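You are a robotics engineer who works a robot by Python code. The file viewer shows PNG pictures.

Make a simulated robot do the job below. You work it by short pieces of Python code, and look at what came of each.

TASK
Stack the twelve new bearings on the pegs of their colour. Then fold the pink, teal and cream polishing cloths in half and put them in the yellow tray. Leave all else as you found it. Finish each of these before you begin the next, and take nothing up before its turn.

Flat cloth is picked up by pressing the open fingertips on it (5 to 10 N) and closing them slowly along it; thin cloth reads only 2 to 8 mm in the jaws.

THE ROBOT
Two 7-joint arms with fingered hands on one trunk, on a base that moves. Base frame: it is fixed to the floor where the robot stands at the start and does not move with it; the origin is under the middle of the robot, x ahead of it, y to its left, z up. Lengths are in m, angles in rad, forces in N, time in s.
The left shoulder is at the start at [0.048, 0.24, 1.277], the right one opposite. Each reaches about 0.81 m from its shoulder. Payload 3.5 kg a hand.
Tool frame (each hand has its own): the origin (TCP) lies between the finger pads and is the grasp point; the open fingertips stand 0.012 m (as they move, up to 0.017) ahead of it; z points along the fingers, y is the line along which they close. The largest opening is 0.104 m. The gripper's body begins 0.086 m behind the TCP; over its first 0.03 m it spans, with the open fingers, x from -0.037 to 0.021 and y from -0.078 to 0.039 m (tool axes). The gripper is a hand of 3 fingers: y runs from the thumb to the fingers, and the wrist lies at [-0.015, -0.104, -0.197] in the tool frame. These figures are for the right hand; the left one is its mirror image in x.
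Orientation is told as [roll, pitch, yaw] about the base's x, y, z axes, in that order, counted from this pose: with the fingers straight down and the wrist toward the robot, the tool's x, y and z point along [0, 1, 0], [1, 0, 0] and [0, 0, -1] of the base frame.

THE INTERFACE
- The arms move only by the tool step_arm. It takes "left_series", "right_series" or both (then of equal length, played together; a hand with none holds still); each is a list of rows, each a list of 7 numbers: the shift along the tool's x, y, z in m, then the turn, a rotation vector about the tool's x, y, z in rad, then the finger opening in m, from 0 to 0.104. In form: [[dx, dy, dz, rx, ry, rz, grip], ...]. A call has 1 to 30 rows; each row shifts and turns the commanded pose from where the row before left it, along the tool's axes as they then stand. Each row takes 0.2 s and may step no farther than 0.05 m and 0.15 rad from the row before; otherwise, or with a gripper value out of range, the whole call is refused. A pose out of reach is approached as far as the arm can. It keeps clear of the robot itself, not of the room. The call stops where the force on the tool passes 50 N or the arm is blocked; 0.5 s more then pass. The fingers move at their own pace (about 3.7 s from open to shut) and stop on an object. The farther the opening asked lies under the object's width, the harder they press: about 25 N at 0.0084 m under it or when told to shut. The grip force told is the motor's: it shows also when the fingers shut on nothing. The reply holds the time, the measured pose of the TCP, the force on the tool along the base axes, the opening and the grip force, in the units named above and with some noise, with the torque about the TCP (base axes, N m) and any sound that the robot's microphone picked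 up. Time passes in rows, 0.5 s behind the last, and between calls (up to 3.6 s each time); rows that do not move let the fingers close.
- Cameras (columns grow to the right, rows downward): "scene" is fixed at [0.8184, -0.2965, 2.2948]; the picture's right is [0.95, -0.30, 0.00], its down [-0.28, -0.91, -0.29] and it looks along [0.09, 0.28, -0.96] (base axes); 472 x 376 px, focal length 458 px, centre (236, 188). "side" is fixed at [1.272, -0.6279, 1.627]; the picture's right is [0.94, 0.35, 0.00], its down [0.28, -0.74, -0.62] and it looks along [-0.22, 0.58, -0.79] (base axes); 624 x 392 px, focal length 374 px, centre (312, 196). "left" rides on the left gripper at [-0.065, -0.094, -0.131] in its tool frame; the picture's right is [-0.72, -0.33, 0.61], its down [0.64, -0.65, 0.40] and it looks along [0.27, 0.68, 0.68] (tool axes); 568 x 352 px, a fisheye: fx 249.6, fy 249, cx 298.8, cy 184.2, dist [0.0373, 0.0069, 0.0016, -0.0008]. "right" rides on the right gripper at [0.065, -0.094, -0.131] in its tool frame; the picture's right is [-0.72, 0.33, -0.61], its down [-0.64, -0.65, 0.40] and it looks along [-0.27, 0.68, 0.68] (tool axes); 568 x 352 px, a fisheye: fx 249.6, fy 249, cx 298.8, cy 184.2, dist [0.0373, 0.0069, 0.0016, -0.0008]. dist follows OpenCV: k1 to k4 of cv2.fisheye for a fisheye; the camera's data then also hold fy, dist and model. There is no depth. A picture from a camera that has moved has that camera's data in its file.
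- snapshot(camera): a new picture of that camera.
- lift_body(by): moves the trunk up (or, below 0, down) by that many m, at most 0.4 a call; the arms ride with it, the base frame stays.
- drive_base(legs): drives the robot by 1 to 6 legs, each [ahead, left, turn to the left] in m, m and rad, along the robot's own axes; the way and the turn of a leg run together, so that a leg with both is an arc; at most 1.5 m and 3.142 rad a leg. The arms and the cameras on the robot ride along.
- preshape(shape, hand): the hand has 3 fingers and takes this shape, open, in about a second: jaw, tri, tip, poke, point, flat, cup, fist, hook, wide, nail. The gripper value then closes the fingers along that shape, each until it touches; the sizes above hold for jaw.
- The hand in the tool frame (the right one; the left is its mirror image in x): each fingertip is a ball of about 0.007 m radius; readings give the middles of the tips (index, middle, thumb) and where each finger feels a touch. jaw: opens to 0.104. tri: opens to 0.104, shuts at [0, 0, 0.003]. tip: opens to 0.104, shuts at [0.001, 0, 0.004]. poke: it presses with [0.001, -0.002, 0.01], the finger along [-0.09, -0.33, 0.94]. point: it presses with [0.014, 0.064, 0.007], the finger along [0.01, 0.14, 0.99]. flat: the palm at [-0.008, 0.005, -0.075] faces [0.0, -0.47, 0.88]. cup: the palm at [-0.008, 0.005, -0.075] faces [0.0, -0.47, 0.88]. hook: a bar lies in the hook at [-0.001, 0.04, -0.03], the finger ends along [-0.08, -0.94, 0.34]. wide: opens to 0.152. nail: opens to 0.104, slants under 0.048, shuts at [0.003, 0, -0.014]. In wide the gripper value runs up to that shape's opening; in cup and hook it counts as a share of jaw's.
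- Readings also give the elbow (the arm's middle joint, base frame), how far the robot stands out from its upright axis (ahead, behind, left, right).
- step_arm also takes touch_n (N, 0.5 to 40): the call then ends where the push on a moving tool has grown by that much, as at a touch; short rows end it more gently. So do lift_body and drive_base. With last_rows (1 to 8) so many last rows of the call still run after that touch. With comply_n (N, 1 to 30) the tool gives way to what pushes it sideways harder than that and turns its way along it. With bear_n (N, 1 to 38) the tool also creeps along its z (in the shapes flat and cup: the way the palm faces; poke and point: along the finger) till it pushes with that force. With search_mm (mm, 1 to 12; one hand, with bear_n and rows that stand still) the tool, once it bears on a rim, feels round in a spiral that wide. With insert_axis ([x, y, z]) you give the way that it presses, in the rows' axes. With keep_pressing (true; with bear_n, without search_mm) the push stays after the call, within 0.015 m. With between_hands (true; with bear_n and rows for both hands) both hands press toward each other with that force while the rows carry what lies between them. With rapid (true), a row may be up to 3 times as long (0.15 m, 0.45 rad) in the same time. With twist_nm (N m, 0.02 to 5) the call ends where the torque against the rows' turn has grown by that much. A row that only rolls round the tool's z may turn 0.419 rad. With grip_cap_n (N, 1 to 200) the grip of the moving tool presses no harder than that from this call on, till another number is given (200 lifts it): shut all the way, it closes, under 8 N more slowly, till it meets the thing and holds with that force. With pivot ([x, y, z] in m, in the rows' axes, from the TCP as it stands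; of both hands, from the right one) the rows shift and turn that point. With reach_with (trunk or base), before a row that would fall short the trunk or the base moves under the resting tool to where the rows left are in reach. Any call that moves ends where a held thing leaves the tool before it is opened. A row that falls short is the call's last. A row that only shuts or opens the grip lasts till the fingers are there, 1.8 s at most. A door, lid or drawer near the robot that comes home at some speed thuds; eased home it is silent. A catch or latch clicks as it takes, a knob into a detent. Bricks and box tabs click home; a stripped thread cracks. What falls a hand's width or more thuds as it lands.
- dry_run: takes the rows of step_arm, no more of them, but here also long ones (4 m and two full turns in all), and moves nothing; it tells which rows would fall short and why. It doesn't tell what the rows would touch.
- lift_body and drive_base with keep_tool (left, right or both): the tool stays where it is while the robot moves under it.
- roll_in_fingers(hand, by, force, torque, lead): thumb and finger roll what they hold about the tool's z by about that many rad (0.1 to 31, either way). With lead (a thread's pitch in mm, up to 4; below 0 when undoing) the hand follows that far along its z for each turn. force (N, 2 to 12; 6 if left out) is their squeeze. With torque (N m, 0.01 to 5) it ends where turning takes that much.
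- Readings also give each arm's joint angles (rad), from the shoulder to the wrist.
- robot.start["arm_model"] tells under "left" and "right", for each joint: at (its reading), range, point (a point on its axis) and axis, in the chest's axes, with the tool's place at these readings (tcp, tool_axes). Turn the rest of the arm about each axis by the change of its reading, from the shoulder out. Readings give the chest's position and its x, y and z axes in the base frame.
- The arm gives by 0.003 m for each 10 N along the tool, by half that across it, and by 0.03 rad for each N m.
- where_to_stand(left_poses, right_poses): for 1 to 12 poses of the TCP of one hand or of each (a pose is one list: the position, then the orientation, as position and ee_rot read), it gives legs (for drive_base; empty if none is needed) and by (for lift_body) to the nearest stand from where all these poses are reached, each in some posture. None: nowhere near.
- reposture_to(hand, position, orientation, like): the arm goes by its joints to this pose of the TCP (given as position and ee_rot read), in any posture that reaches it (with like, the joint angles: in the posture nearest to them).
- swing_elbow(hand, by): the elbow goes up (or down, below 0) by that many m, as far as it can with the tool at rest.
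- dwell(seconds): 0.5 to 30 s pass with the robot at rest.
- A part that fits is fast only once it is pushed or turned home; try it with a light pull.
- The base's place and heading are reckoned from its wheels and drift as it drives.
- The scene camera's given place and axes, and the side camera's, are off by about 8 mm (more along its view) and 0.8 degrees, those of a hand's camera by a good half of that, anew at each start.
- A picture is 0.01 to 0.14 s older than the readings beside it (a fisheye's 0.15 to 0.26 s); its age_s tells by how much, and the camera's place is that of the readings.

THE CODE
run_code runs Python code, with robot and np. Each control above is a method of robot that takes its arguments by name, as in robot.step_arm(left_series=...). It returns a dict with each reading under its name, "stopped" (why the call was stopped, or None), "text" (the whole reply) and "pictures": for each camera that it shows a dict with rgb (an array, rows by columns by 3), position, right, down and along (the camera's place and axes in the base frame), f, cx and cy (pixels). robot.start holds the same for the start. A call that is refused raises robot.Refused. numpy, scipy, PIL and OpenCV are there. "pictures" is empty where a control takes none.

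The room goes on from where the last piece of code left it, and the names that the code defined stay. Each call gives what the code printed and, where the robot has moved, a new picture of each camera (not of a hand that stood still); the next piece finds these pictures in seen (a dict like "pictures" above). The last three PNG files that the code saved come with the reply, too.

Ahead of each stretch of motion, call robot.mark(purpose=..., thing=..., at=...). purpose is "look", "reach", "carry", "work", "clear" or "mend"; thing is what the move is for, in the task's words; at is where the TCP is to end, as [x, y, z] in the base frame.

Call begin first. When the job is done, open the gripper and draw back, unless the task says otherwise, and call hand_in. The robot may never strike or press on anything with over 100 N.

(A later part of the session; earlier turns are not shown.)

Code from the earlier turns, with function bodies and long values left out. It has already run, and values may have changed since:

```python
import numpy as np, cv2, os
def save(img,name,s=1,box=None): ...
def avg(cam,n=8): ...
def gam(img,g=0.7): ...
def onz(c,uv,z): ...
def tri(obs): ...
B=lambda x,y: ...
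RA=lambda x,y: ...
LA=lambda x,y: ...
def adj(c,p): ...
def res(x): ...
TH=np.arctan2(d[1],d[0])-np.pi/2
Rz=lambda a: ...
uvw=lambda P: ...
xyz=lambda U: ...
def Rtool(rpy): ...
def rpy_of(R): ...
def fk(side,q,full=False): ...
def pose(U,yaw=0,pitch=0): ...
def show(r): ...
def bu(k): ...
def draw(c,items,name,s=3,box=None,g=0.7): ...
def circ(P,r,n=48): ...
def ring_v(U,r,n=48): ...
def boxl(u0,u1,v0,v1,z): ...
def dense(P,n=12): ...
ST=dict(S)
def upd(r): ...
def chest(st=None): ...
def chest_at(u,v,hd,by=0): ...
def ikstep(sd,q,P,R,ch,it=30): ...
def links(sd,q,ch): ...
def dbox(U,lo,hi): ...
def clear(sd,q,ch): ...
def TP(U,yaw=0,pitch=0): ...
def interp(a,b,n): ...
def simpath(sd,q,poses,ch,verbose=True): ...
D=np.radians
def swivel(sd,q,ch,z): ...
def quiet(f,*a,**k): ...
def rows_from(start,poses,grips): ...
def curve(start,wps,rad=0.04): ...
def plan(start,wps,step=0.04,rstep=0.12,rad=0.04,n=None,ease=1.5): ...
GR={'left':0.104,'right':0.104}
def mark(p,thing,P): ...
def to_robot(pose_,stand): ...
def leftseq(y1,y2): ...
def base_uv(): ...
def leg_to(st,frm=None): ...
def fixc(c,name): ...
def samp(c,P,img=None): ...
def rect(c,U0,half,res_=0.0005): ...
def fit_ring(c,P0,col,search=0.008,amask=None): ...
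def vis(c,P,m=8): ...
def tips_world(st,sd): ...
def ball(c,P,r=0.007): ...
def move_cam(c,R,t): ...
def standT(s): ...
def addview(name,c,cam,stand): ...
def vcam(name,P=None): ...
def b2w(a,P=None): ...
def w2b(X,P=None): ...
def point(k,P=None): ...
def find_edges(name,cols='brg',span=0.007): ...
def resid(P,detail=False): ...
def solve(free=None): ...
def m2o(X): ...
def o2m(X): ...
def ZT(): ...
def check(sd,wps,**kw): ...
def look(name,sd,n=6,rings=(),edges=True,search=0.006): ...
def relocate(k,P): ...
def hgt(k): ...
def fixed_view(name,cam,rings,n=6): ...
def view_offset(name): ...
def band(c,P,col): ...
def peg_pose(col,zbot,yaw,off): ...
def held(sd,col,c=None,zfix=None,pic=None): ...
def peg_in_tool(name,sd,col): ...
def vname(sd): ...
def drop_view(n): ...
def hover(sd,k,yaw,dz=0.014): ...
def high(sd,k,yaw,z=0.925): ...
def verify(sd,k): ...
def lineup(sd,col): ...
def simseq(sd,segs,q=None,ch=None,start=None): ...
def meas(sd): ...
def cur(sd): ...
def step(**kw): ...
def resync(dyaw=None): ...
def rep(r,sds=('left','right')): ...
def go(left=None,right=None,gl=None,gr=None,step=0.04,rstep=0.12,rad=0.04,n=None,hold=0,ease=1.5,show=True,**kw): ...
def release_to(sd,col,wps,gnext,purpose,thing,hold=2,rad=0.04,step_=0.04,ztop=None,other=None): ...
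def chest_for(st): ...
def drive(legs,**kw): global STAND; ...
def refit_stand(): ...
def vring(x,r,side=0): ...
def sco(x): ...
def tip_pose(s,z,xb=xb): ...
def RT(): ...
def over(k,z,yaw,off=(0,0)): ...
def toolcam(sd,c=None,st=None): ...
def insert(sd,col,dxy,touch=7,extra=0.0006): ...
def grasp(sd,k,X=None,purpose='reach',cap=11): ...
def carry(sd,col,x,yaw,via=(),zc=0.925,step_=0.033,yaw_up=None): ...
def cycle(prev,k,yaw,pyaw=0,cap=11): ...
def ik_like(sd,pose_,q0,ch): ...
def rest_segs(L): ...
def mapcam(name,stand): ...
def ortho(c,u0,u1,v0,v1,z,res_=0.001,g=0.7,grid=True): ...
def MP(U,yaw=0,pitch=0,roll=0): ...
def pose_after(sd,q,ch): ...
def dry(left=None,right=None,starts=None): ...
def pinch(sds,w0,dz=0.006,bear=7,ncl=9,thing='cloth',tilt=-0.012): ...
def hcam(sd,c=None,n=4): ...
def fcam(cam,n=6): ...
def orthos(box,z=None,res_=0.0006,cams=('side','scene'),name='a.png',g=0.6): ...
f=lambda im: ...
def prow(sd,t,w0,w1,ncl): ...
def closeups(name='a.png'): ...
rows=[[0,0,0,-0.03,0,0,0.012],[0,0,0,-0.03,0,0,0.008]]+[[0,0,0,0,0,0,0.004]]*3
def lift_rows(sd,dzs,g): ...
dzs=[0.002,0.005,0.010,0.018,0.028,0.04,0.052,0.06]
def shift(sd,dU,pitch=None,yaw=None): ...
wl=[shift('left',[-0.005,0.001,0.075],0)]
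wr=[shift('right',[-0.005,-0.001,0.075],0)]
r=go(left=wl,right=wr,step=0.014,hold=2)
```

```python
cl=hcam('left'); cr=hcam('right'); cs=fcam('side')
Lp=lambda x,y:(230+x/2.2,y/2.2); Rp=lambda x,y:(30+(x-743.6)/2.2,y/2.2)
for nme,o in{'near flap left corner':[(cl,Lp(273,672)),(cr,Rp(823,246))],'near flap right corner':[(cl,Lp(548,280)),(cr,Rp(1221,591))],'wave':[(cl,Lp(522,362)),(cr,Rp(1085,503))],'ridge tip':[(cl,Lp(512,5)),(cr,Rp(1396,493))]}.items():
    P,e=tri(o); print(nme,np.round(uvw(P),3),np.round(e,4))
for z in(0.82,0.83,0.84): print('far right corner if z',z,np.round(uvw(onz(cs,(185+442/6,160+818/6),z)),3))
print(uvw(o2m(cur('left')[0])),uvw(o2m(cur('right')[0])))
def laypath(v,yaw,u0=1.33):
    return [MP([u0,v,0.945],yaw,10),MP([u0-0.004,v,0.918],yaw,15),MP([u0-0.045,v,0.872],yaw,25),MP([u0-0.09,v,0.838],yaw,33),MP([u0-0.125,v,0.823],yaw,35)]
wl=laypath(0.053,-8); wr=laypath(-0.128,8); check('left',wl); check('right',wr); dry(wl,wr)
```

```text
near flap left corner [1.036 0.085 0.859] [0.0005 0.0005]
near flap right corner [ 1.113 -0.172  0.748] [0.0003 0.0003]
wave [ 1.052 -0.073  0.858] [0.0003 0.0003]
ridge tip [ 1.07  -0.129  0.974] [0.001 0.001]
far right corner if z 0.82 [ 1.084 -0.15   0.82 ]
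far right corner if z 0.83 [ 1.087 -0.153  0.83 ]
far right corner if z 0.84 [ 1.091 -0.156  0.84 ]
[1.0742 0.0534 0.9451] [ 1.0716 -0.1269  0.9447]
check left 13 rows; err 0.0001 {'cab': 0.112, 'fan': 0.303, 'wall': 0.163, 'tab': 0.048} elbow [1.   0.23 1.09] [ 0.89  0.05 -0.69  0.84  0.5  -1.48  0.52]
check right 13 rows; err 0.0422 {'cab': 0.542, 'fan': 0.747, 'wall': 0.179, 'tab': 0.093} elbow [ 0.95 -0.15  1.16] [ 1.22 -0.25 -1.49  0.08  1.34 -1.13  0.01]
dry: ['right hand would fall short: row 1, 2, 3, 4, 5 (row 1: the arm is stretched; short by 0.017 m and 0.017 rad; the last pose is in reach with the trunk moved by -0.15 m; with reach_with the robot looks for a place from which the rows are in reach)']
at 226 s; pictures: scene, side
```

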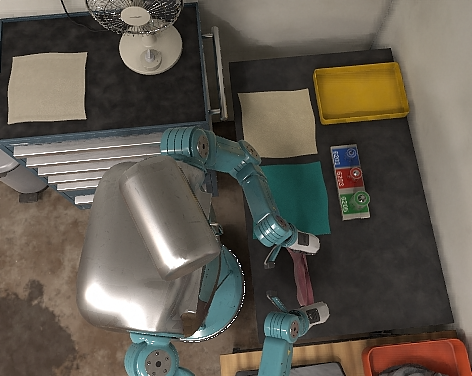

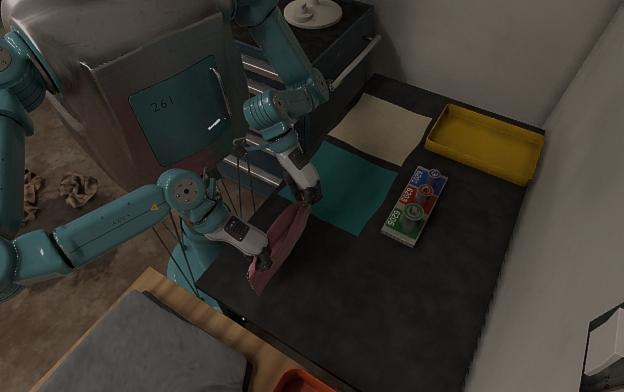

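```python
def laypath(v,yaw,u0=1.285):
    return [MP([u0,v,0.93],yaw,25),MP([u0-0.012,v,0.895],yaw,28),MP([u0-0.05,v,0.862],yaw,32),MP([u0-0.09,v,0.835],yaw,35),MP([u0-0.125,v,0.821],yaw,35)]
wl=laypath(0.053,-8); wr=laypath(-0.128,8); check('left',wl); check('right',wr)
if dry(wl,wr):
    mark('work','pink polishing cloth',wl[-1][0])
    r=go(left=wl[:2],right=wr[:2],step=0.025,rad=0.03,ease=2,hold=1)
    save(gam(avg('side',6)['rgb'],0.6),'b.png',6,(260,190,440,355))
    save(np.concatenate([gam(avg('left',4)['rgb'],0.6)[0:352,230:568],gam(avg('right',4)['rgb'],0.6)[0:352,30:368]],1),'c.png',2.2)
```

```text
check left 11 rows; err 0.0001 {'cab': 0.114, 'fan': 0.305, 'wall': 0.2, 'tab': 0.048} elbow [0.97 0.25 1.05] [ 0.74  0.12 -0.7   1.15  0.47 -1.6   0.63]
check right 12 rows; err 0.4364 {'cab': 0.542, 'fan': 0.739, 'wall': 0.219, 'tab': 0.109} elbow [ 0.96 -0.11  1.26] [ 1.53 -0.4  -1.18  0.03  1.65 -1.01 -1.1 ]
dry: ['right hand would fall short: row 1, 2, 3, 4 (row 1: the arm is stretched; short by 0.022 m and 0.052 rad; another posture of the arm reaches the last pose; with reach_with the robot looks for a place from which the rows are in reach)']
at 226 s; pictures: scene, side
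```

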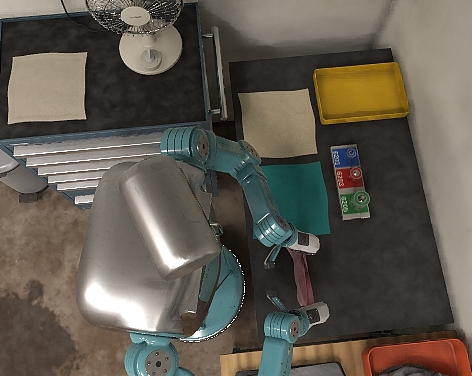

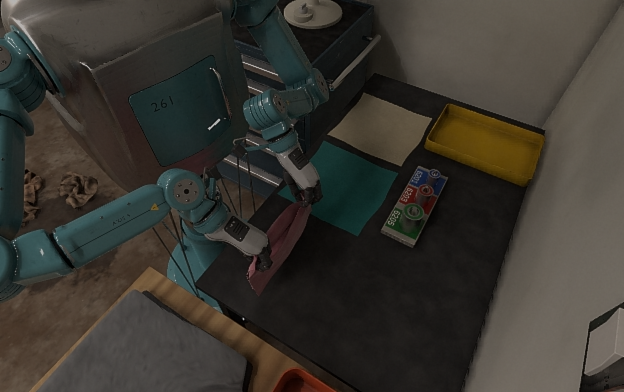

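```python
def MP(U,yaw=0,lean=0,roll=0):
    """map table coordinates -> told pose; lean>0: fingers point forward"""
    return m2o(xyz(U)),Rz(TH+D(yaw))@Rtool([D(roll),-D(lean),0])
wl=laypath(0.053,-8); wr=laypath(-0.128,8); check('left',wl); check('right',wr)
if dry(wl,wr):
    mark('work','pink polishing cloth',wl[-1][0])
    r=go(left=wl[:2],right=wr[:2],step=0.025,rad=0.03,ease=2,hold=1)
    save(gam(avg('side',6)['rgb'],0.6),'b.png',6,(260,190,440,355))
    save(np.concatenate([gam(avg('left',4)['rgb'],0.6)[0:352,230:568],gam(avg('right',4)['rgb'],0.6)[0:352,30:368]],1),'c.png',2.2)
```

```text
check left 11 rows; err 0.0001 {'cab': 0.055, 'fan': 0.263, 'wall': 0.221, 'tab': -0.032} elbow [0.85 0.35 0.99] [ 0.23  0.36 -1.01  1.64 -0.97 -1.02  1.55]
check right 12 rows; err 0.0002 {'cab': 0.54, 'fan': 0.746, 'wall': 0.219, 'tab': -0.032} elbow [ 0.78 -0.35  1.04] [ 0.56  0.52 -1.3   1.54 -0.85 -0.66  1.72]
dry: ['every row is in reach']
t 228.7 stopped: None {}
  left uvz [1.2672 0.0561 0.8944] rpy [  0. -28.  -8.] F [-0.9, 0.2, 0.6] w 0.0061 gf 8.2 elb [0.94 0.33 1.03] q [ 0.56  0.37 -0.92  1.6  -0.41 -1.02  1.21]
  right uvz [ 1.2668 -0.1258  0.8951] rpy [ -0.3 -27.9   7.7] F [-0.7, -1.6, 0.7] w 0.0087 gf 8.3 elb [ 0.88 -0.33  1.11] q [ 1.    0.41 -1.45  1.36 -0.16 -0.63  1.4 ]
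at 229 s; pictures: scene, right, left, side, b.png, c.png
```

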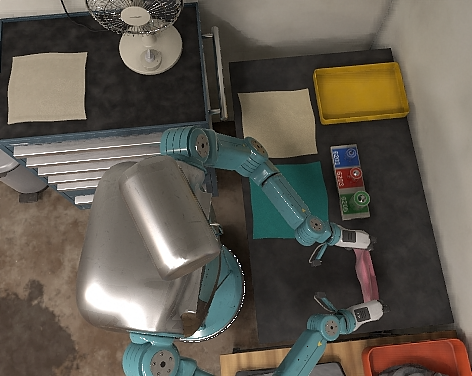

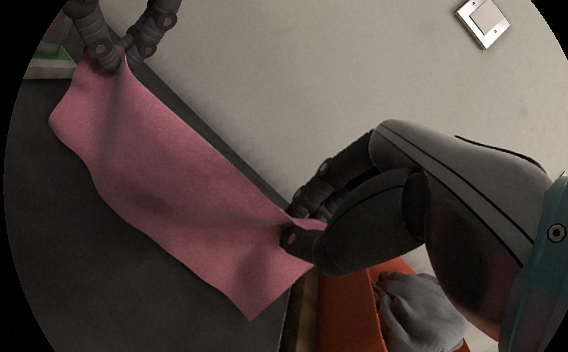

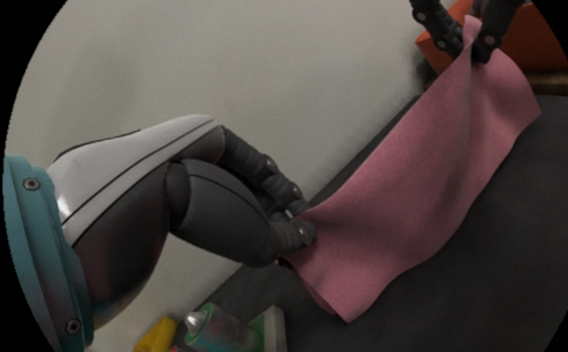

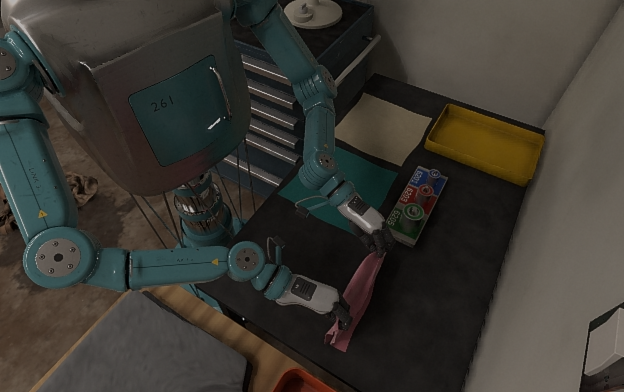

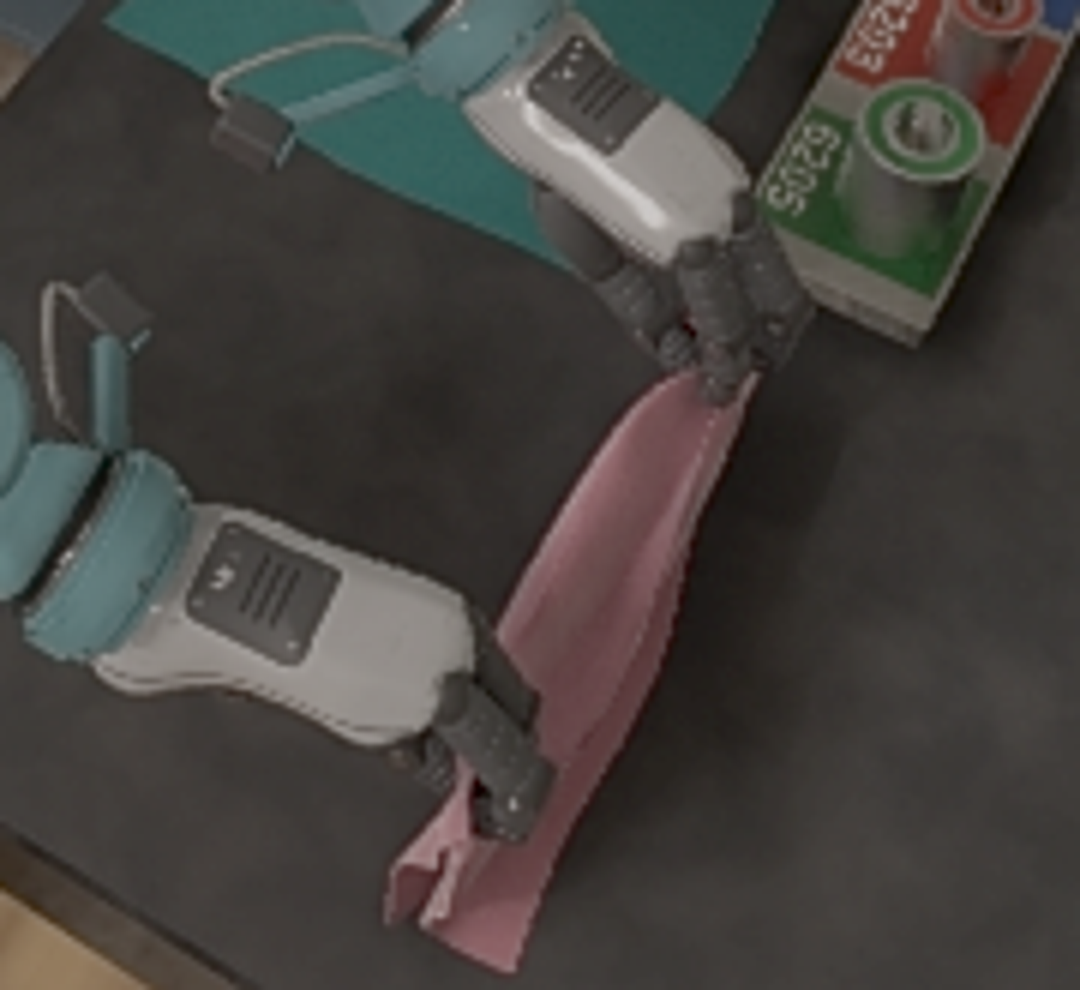

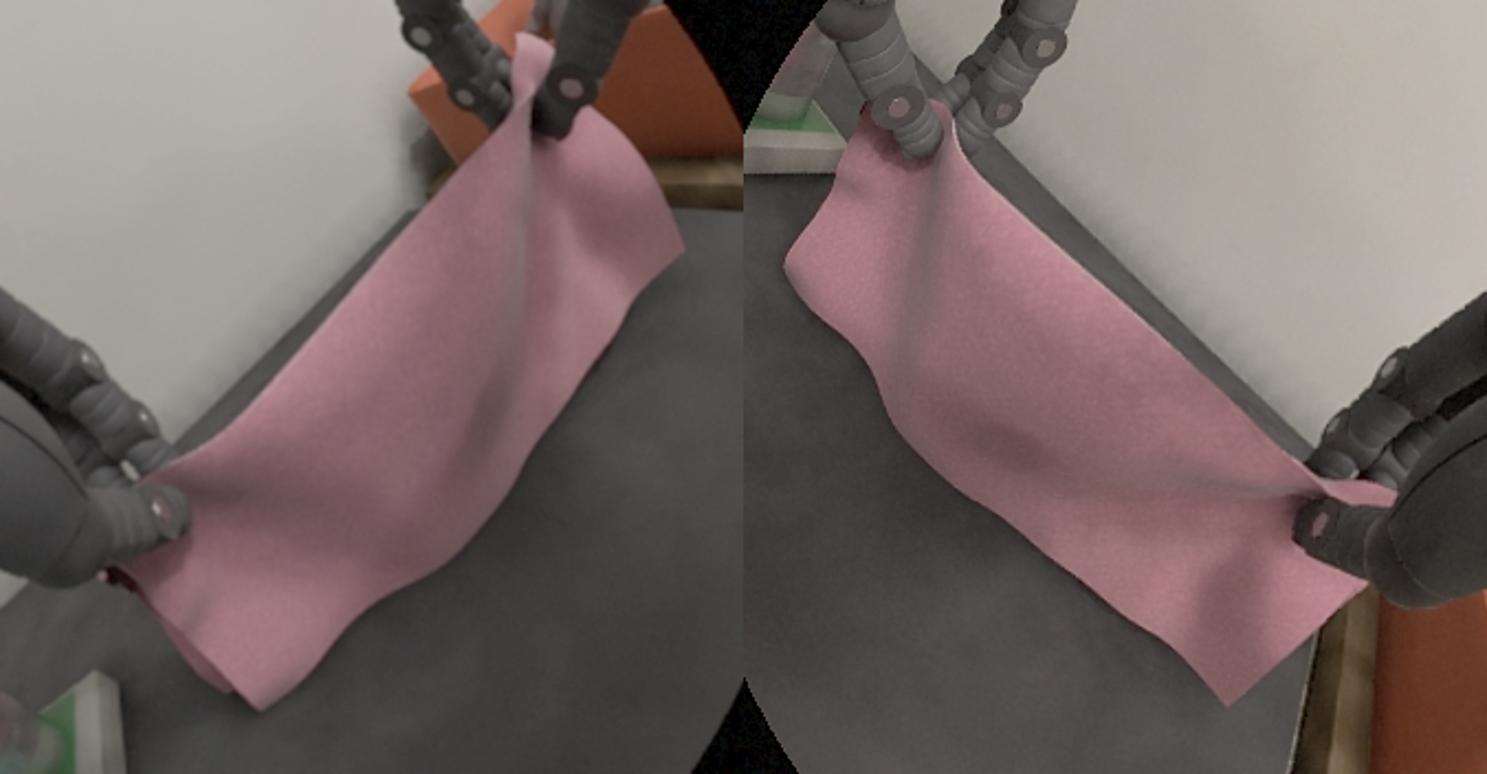

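```python
wl2=[MP([1.245,0.053,0.882],-8,30)]+[MP([1.205,0.053,0.852],-8,33),MP([1.17,0.053,0.83],-8,35),MP([1.145,0.053,0.821],-8,35)]
wr2=[MP([1.245,-0.128,0.882],8,30)]+[MP([1.205,-0.128,0.852],8,33),MP([1.17,-0.128,0.83],8,35),MP([1.145,-0.128,0.821],8,35)]
if dry(wl2,wr2):
    mark('work','pink polishing cloth',wl2[-1][0])
    r=go(left=wl2,right=wr2,step=0.016,rad=0.02,ease=1.5,hold=2)
    save(gam(avg('side',6)['rgb'],0.6),'b.png',6,(235,190,415,355))
    save(np.concatenate([gam(avg('left',4)['rgb'],0.6)[0:352,230:568],gam(avg('right',4)['rgb'],0.6)[0:352,30:368]],1),'c.png',2.2)
    orthos((1.03,1.36,-0.21,0.12))
```

```text
dry: ['every row is in reach']
t 231.7 stopped: None {'left_mean force': [-0.64, 0.04, 0.26], 'right_mean force': [-0.56, -2.03, 0.93]}
  left uvz [1.1386 0.0567 0.8213] rpy [  0.1 -34.9  -8.3] F [-0.6, 0.1, 0.5] w 0.0061 gf 8.0 elb [0.84 0.35 0.99] q [ 0.2   0.37 -1.03  1.67 -0.99 -1.05  1.56]
  right uvz [ 1.1402 -0.1237  0.8207] rpy [ -0.2 -35.1   8.1] F [-0.6, -2.1, 0.8] w 0.0087 gf 7.7 elb [ 0.77 -0.35  1.04] q [ 0.56  0.55 -1.35  1.58 -0.87 -0.71  1.75]
at 232 s; pictures: scene, right, left, side, b.png, c.png, a.png
```

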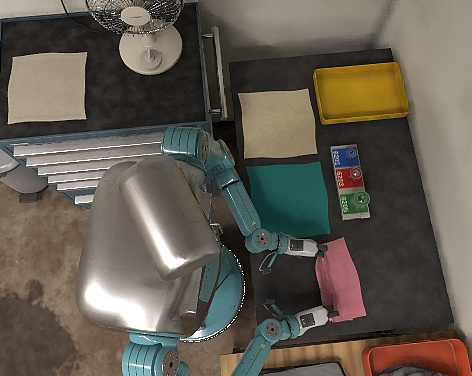

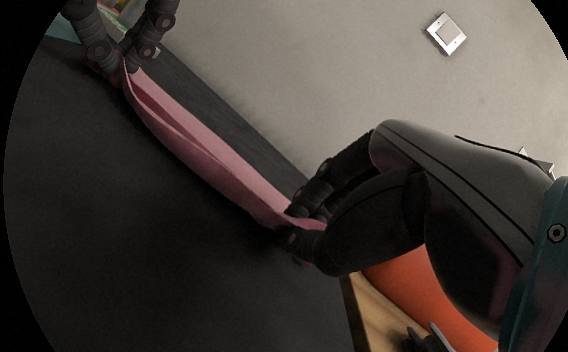

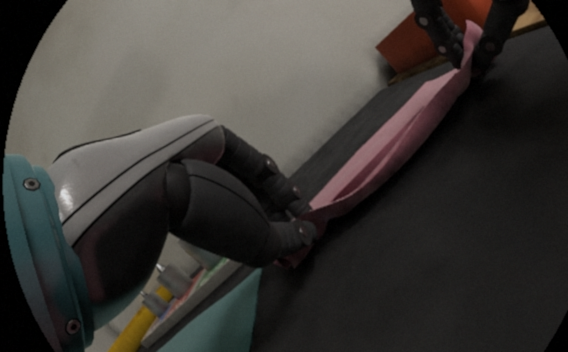

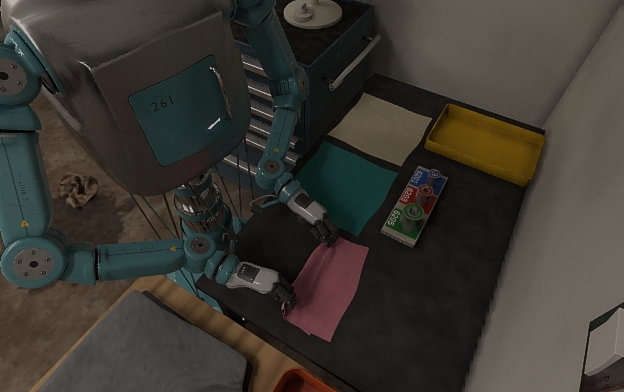

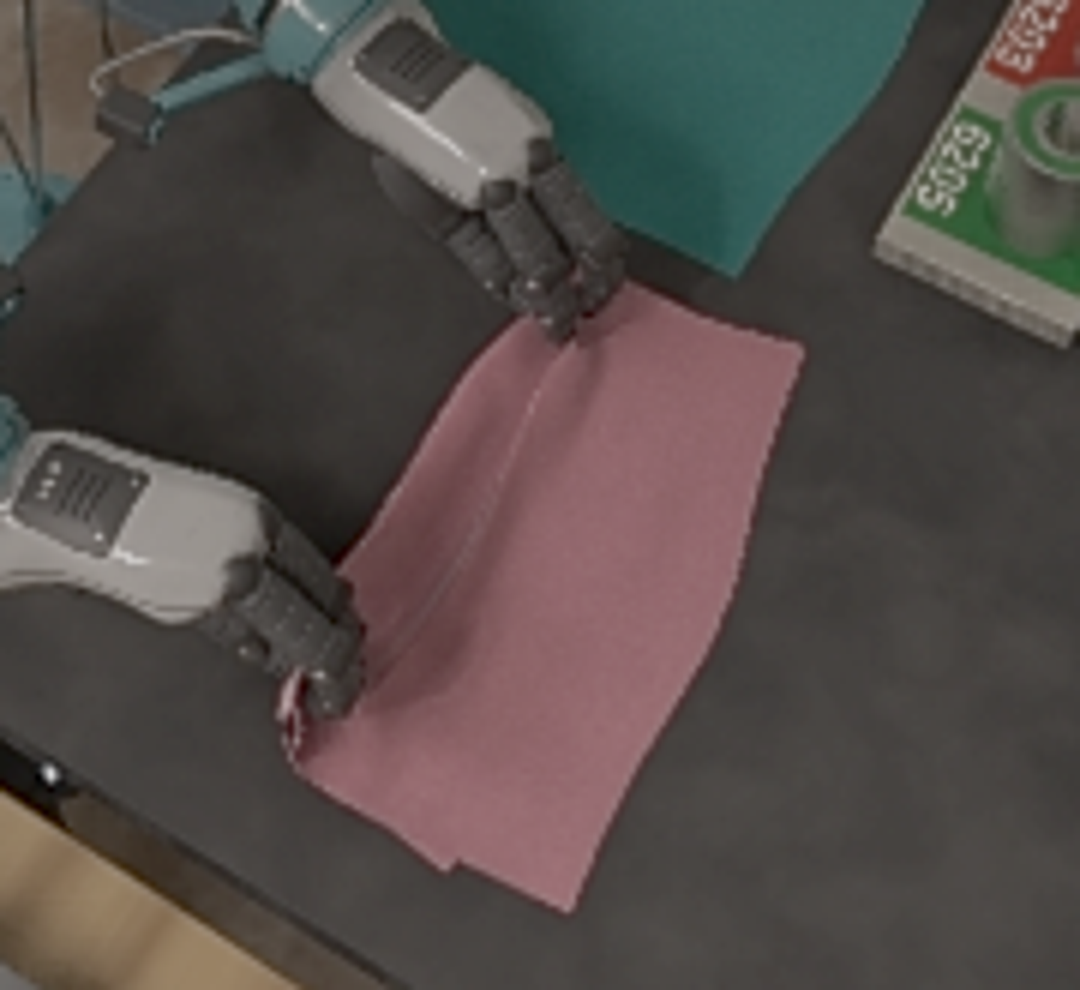

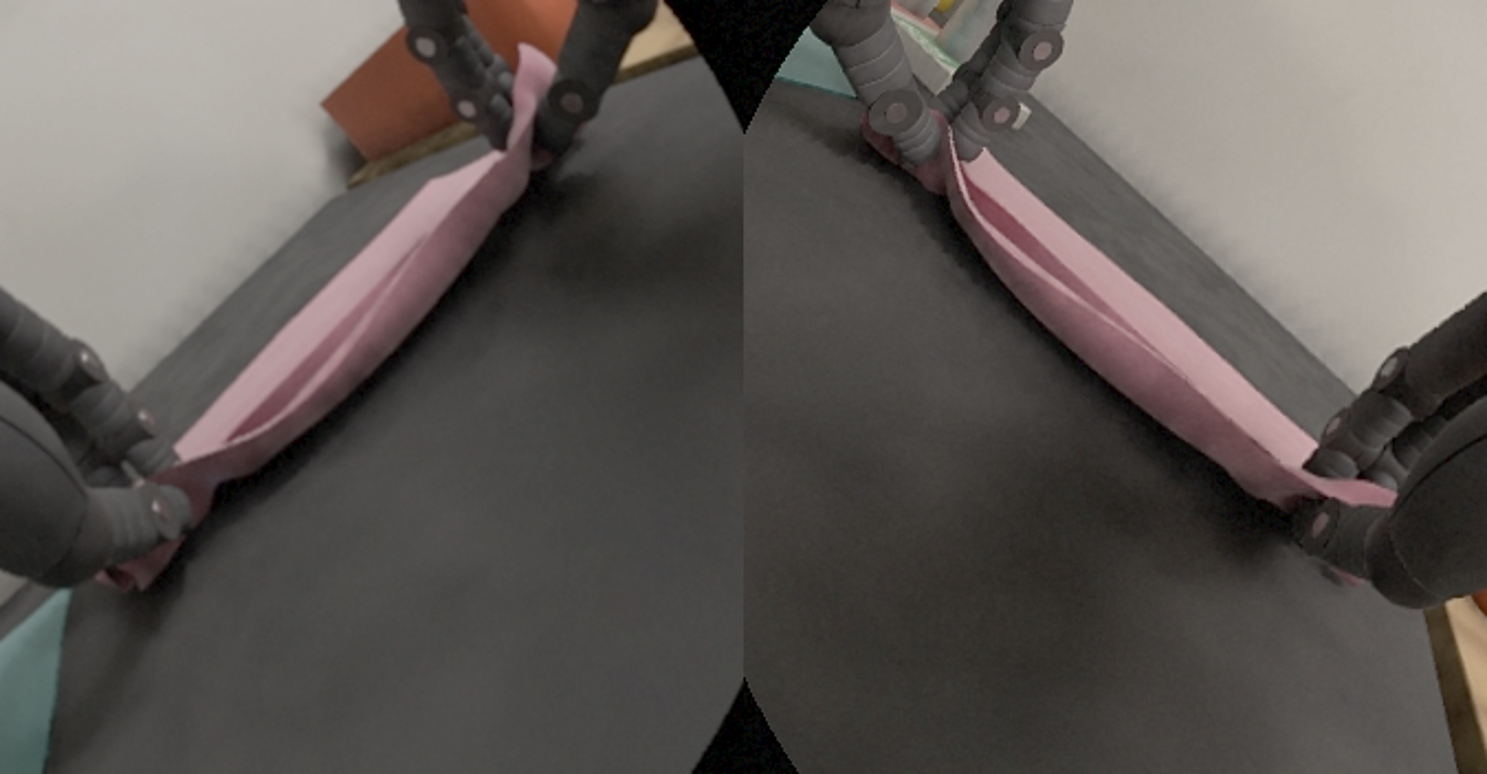

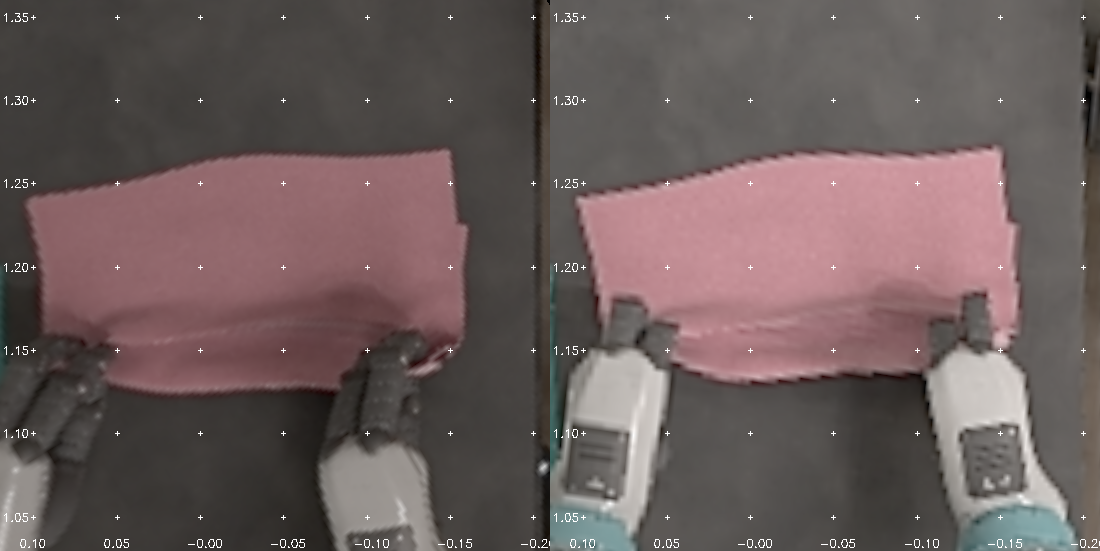

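```python
def tip_off(sd,R,which=2,tips=None):
    t=np.array(tips if tips is not None else ST[sd+'_fingertips'][which]); return R@t
resync()
P,R=cur('right'); mark('clear','pink polishing cloth',P+[0,0,0.008])
r=step(right_series=rows_from((P,R),[(P+xyz([0,0,0.003]),R),(P+xyz([-0.001,0,0.007]),R)],[0.018,0.034])+[[0,0,0,0,0,0,0.034]]); rep(r,['right'])
def thumb_at(U,yaw,lean,sd='right'):
    P,R=MP(U,yaw,lean); return P-tip_off(sd,R),R
w=[MP([1.125,-0.127,0.85],8,35),MP([1.14,-0.125,0.875],6,30),thumb_at([1.259,-0.118,0.845],0,20),thumb_at([1.259,-0.118,0.82],0,20)]
check('right',w)
mark('mend','pink polishing cloth',w[-1][0])
r=go(right=w,step=0.025,rad=0.025,hold=2)
orthos((1.03,1.36,-0.21,0.12))
save(gam(avg('side',6)['rgb'],0.6),'b.png',6,(235,190,415,355))
```

```text
t 232.8 stopped: None {}
  right uvz [ 1.139  -0.1241  0.828 ] rpy [ -0.3 -35.1   8.1] F [-1.4, -2.2, 0.8] w 0.0319 gf 0.0 elb [ 0.77 -0.36  1.04] q [ 0.56  0.56 -1.35  1.62 -0.84 -0.72  1.72]
check right 7 rows; err 0.0001 {'cab': 0.527, 'fan': 0.749, 'wall': 0.214, 'tab': -0.016} elbow [ 0.89 -0.27  1.08] [ 0.93  0.19 -1.37  1.03 -0.09 -0.65  1.32]
t 235.4 stopped: None {'right_mean force': [-0.08, -1.0, 0.64]}
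  right uvz [ 1.2763 -0.1139  0.8312] rpy [  0.4 -19.8  -0.1] F [-0.1, -0.9, 0.6] w 0.0323 gf 0.1 elb [ 0.89 -0.27  1.08] q [ 0.93  0.19 -1.37  1.03 -0.08 -0.65  1.31]
at 235 s; pictures: scene, right, side, a.png, b.png
```

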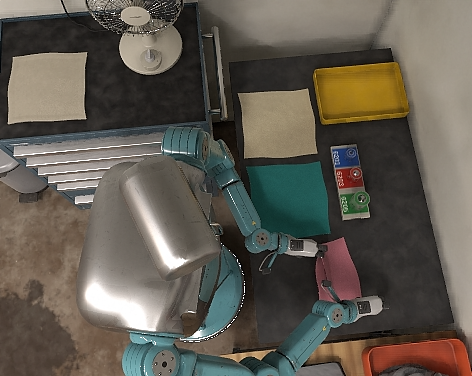

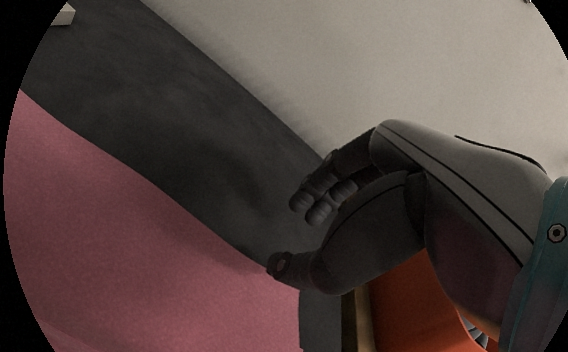

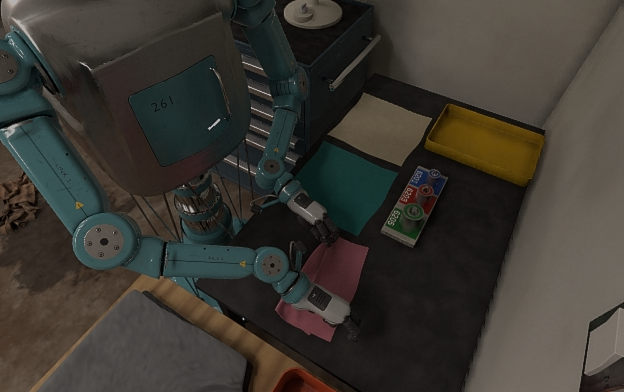

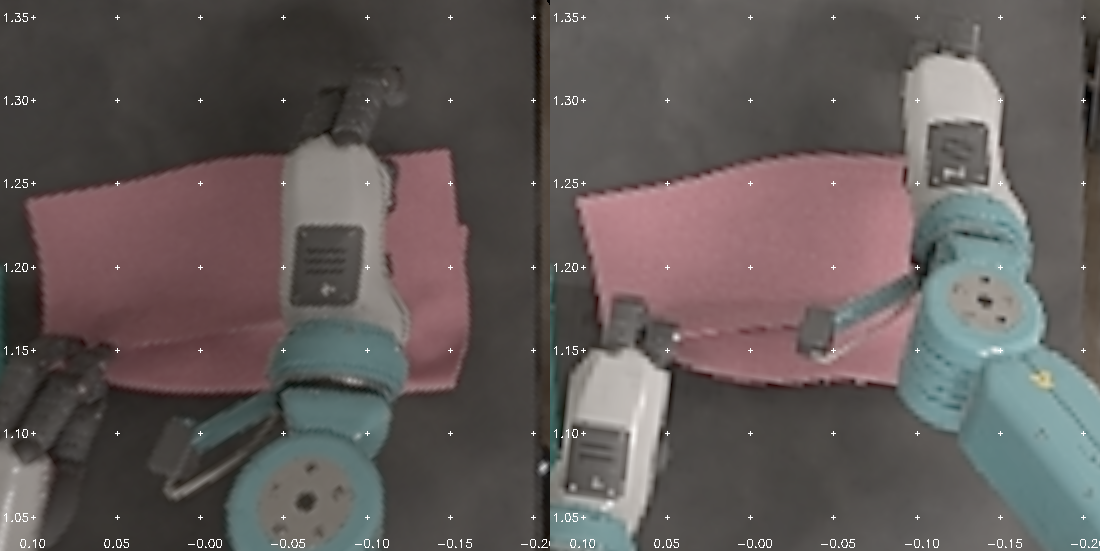

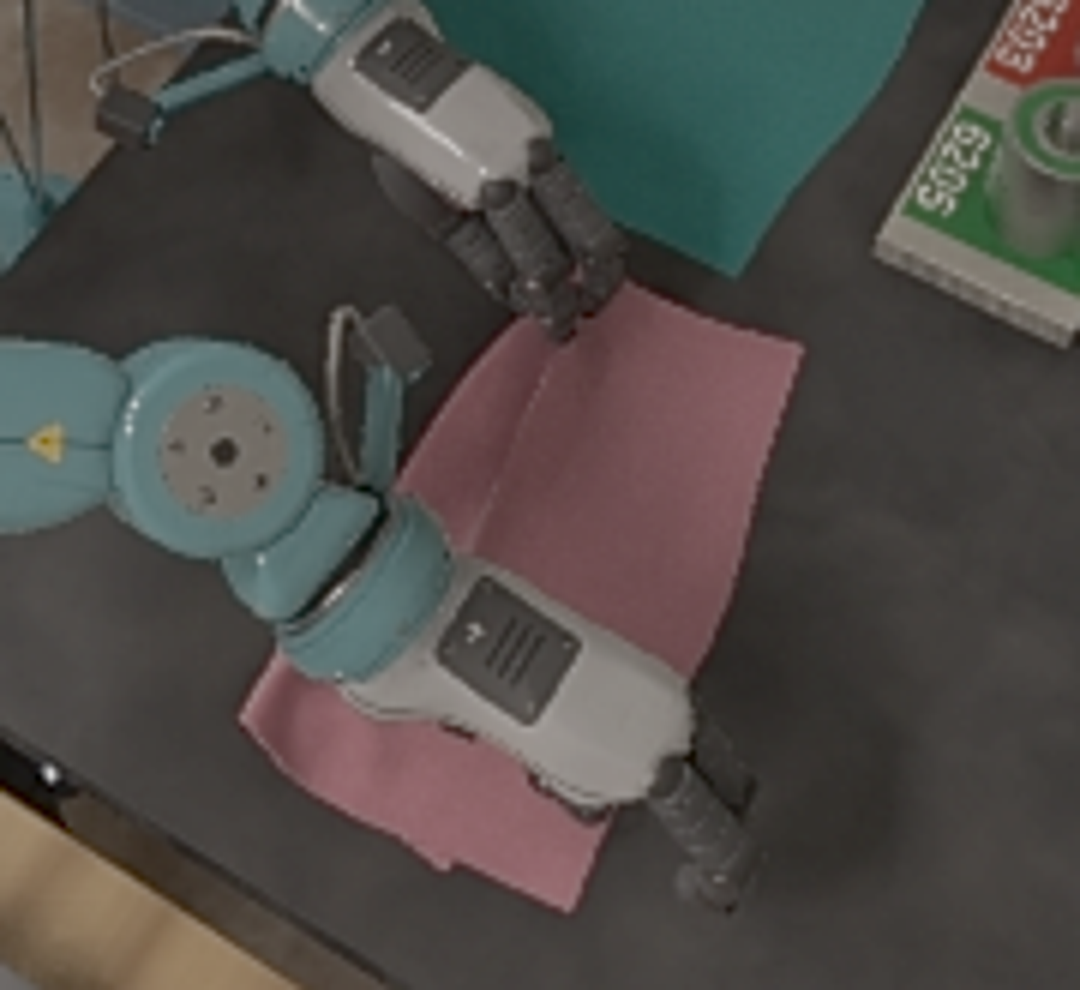

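```python
P,R=cur('right'); ps=[(P-[0,0,z],R) for z in(0.005,0.008,0.0095,0.011,0.0125,0.014,0.0155)]
mark('mend','pink polishing cloth',P+xyz([-0.03,0,-0.012]))
r=step(right_series=rows_from((P,R),ps,[0.034]*len(ps)),touch_n=3); rep(r,['right'])
P,R=cur('right'); print('thumb',uvw(o2m(P+tip_off('right',R))))
ps=[(P+xyz([-d,0,-0.0004]),R) for d in(0.004,0.010,0.016,0.022,0.026)]; ps+=[ps[-1]]*2
r=step(right_series=rows_from((P,R),ps,[0.034]*len(ps))); rep(r,['right'])
orthos((1.03,1.36,-0.21,0.12))
save(gam(avg('side',6)['rgb'],0.6),'b.png',6,(235,190,415,355))
```

```text
t 237.0 stopped: stopped in row 5 (right hand): the force on the tool changed by as much as was asked; the commanded pose now lies on the row's line, as far along as the tool got {}
  right uvz [ 1.2768 -0.1136  0.8219] rpy [  0.3 -19.8  -0.1] F [-0.8, -1.1, 1.2] w 0.0327 gf 0.2 elb [ 0.89 -0.26  1.08] q [ 0.92  0.17 -1.36  0.98 -0.11 -0.61  1.33]
thumb [ 1.2599 -0.1173  0.8101]
t 238.5 stopped: None {'right_mean force': [0.47, -1.13, 1.37]}
  right uvz [ 1.2503 -0.1139  0.8215] rpy [  0.3 -19.8  -0.1] F [0.5, -1.1, 1.3] w 0.0342 gf 0.1 elb [ 0.87 -0.29  1.07] q [ 0.87  0.25 -1.35  1.16 -0.15 -0.7   1.34]
at 239 s; pictures: scene, right, side, a.png, b.png
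```

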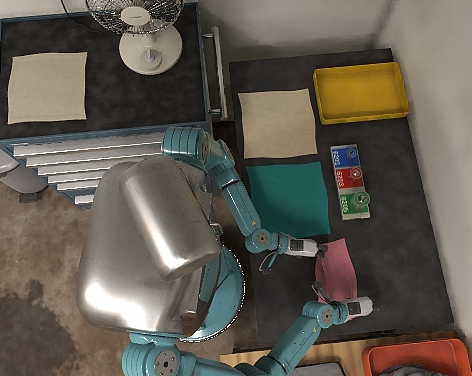

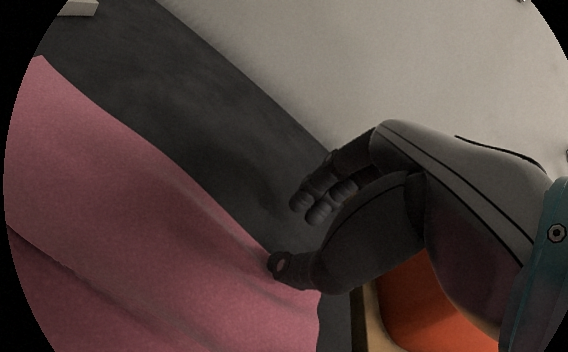

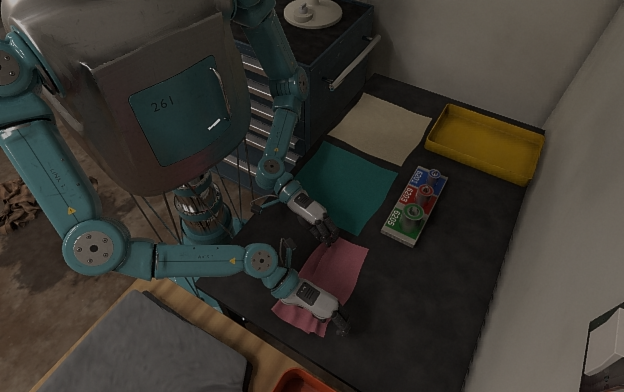

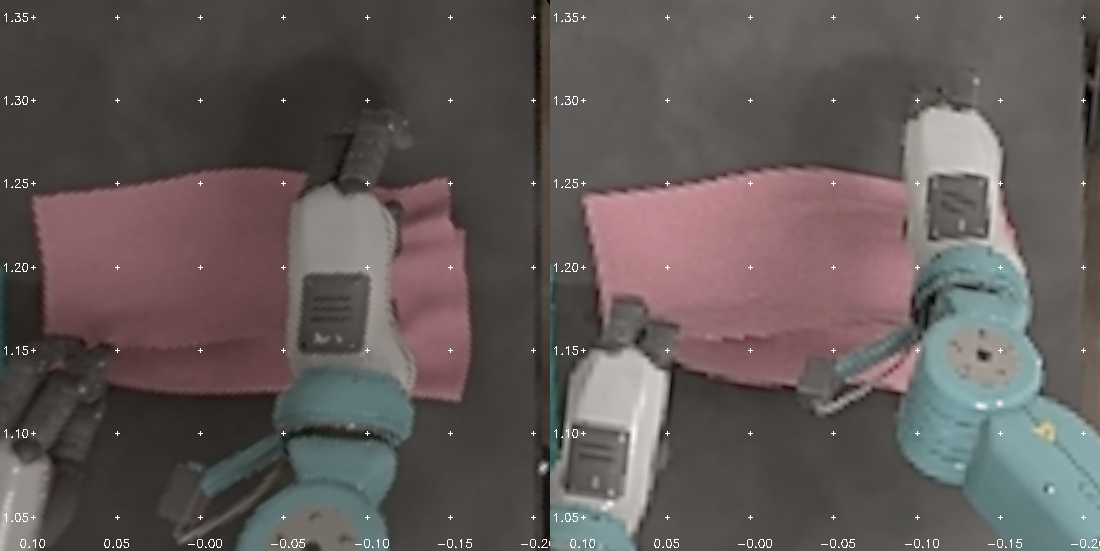

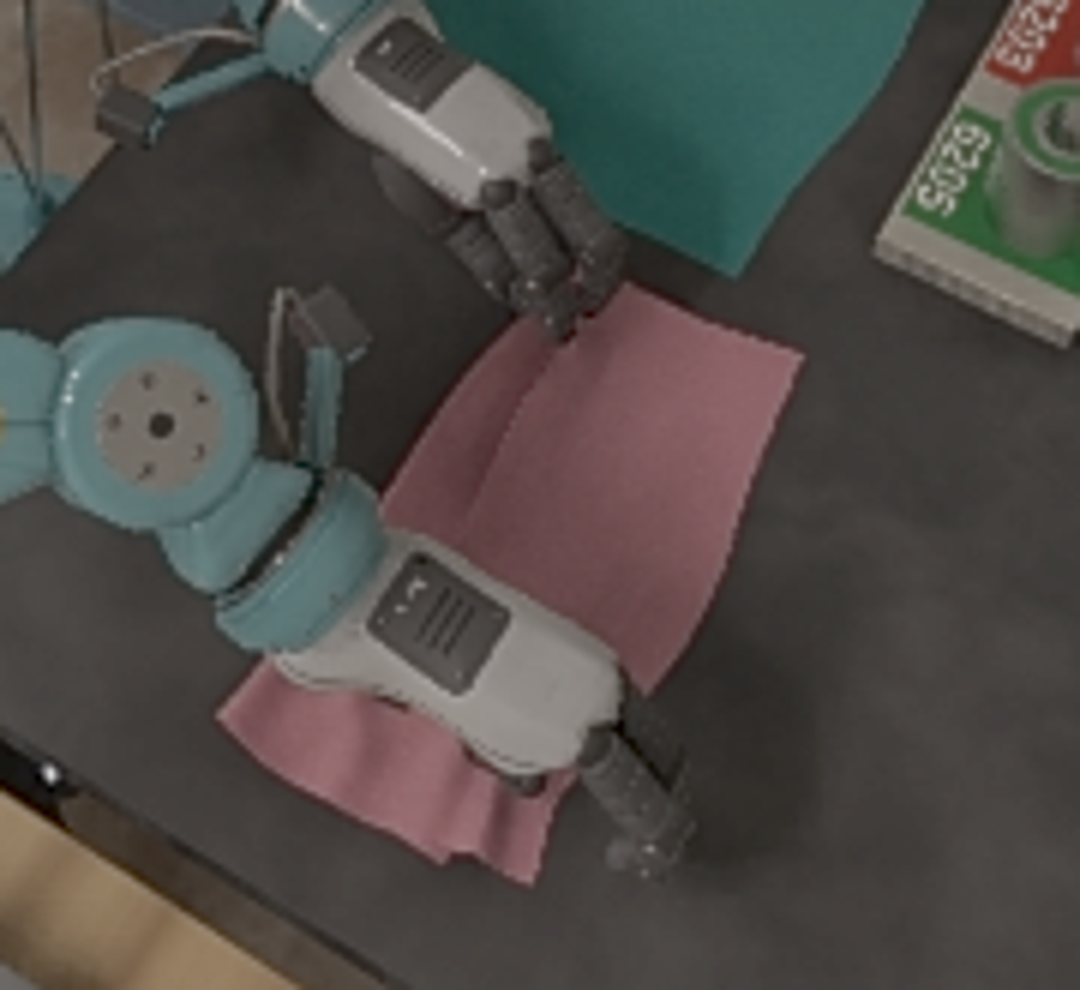

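```python
def drag(sd,U0,dU,zc,lean=20,yaw=0,clear_=0.018,n=None,thing='pink polishing cloth',which=2):
    P,R=cur(sd); Rn=MP([0,0,0],yaw,lean)[1]; off=tip_off(sd,Rn,which)
    at=lambda U:(m2o(xyz(U))-off,Rn)
    w=[(P+[0,0,clear_],R),at([U0[0],U0[1],zc+clear_]),at([U0[0],U0[1],zc+0.002])]
    ps=plan(cur(sd),w,0.025,0.12,0.012,None,1.2)+[at([U0[0],U0[1],zc])]
    n=n or int(np.ceil(np.hypot(*dU)/0.008)); ps+=[at([U0[0]+dU[0]*t,U0[1]+dU[1]*t,zc]) for t in np.linspace(0,1,n+1)[1:]]; ps+=[ps[-1]]*2
    mark('mend',thing,ps[-1][0])
    r=step(**{sd+'_series':rows_from(cur(sd),ps,[GR[sd]]*len(ps))}); rep(r,[sd]); return r
r=drag('right',[1.168,-0.105],[-0.04,0],0.8108)
orthos((1.03,1.36,-0.21,0.12))
save(gam(avg('side',6)['rgb'],0.6),'b.png',6,(235,190,415,355))
```

```text
t 241.2 stopped: None {'right_mean force': [-0.59, -1.21, 0.87]}
  right uvz [ 1.1447 -0.102   0.8225] rpy [ -0.2 -19.9   0.1] F [-0.4, -1.2, 0.8] w 0.0342 gf 0.1 elb [ 0.81 -0.33  1.05] q [ 0.68  0.44 -1.37  1.64 -0.3  -0.98  1.39]
at 241 s; pictures: scene, right, side, a.png, b.png
```

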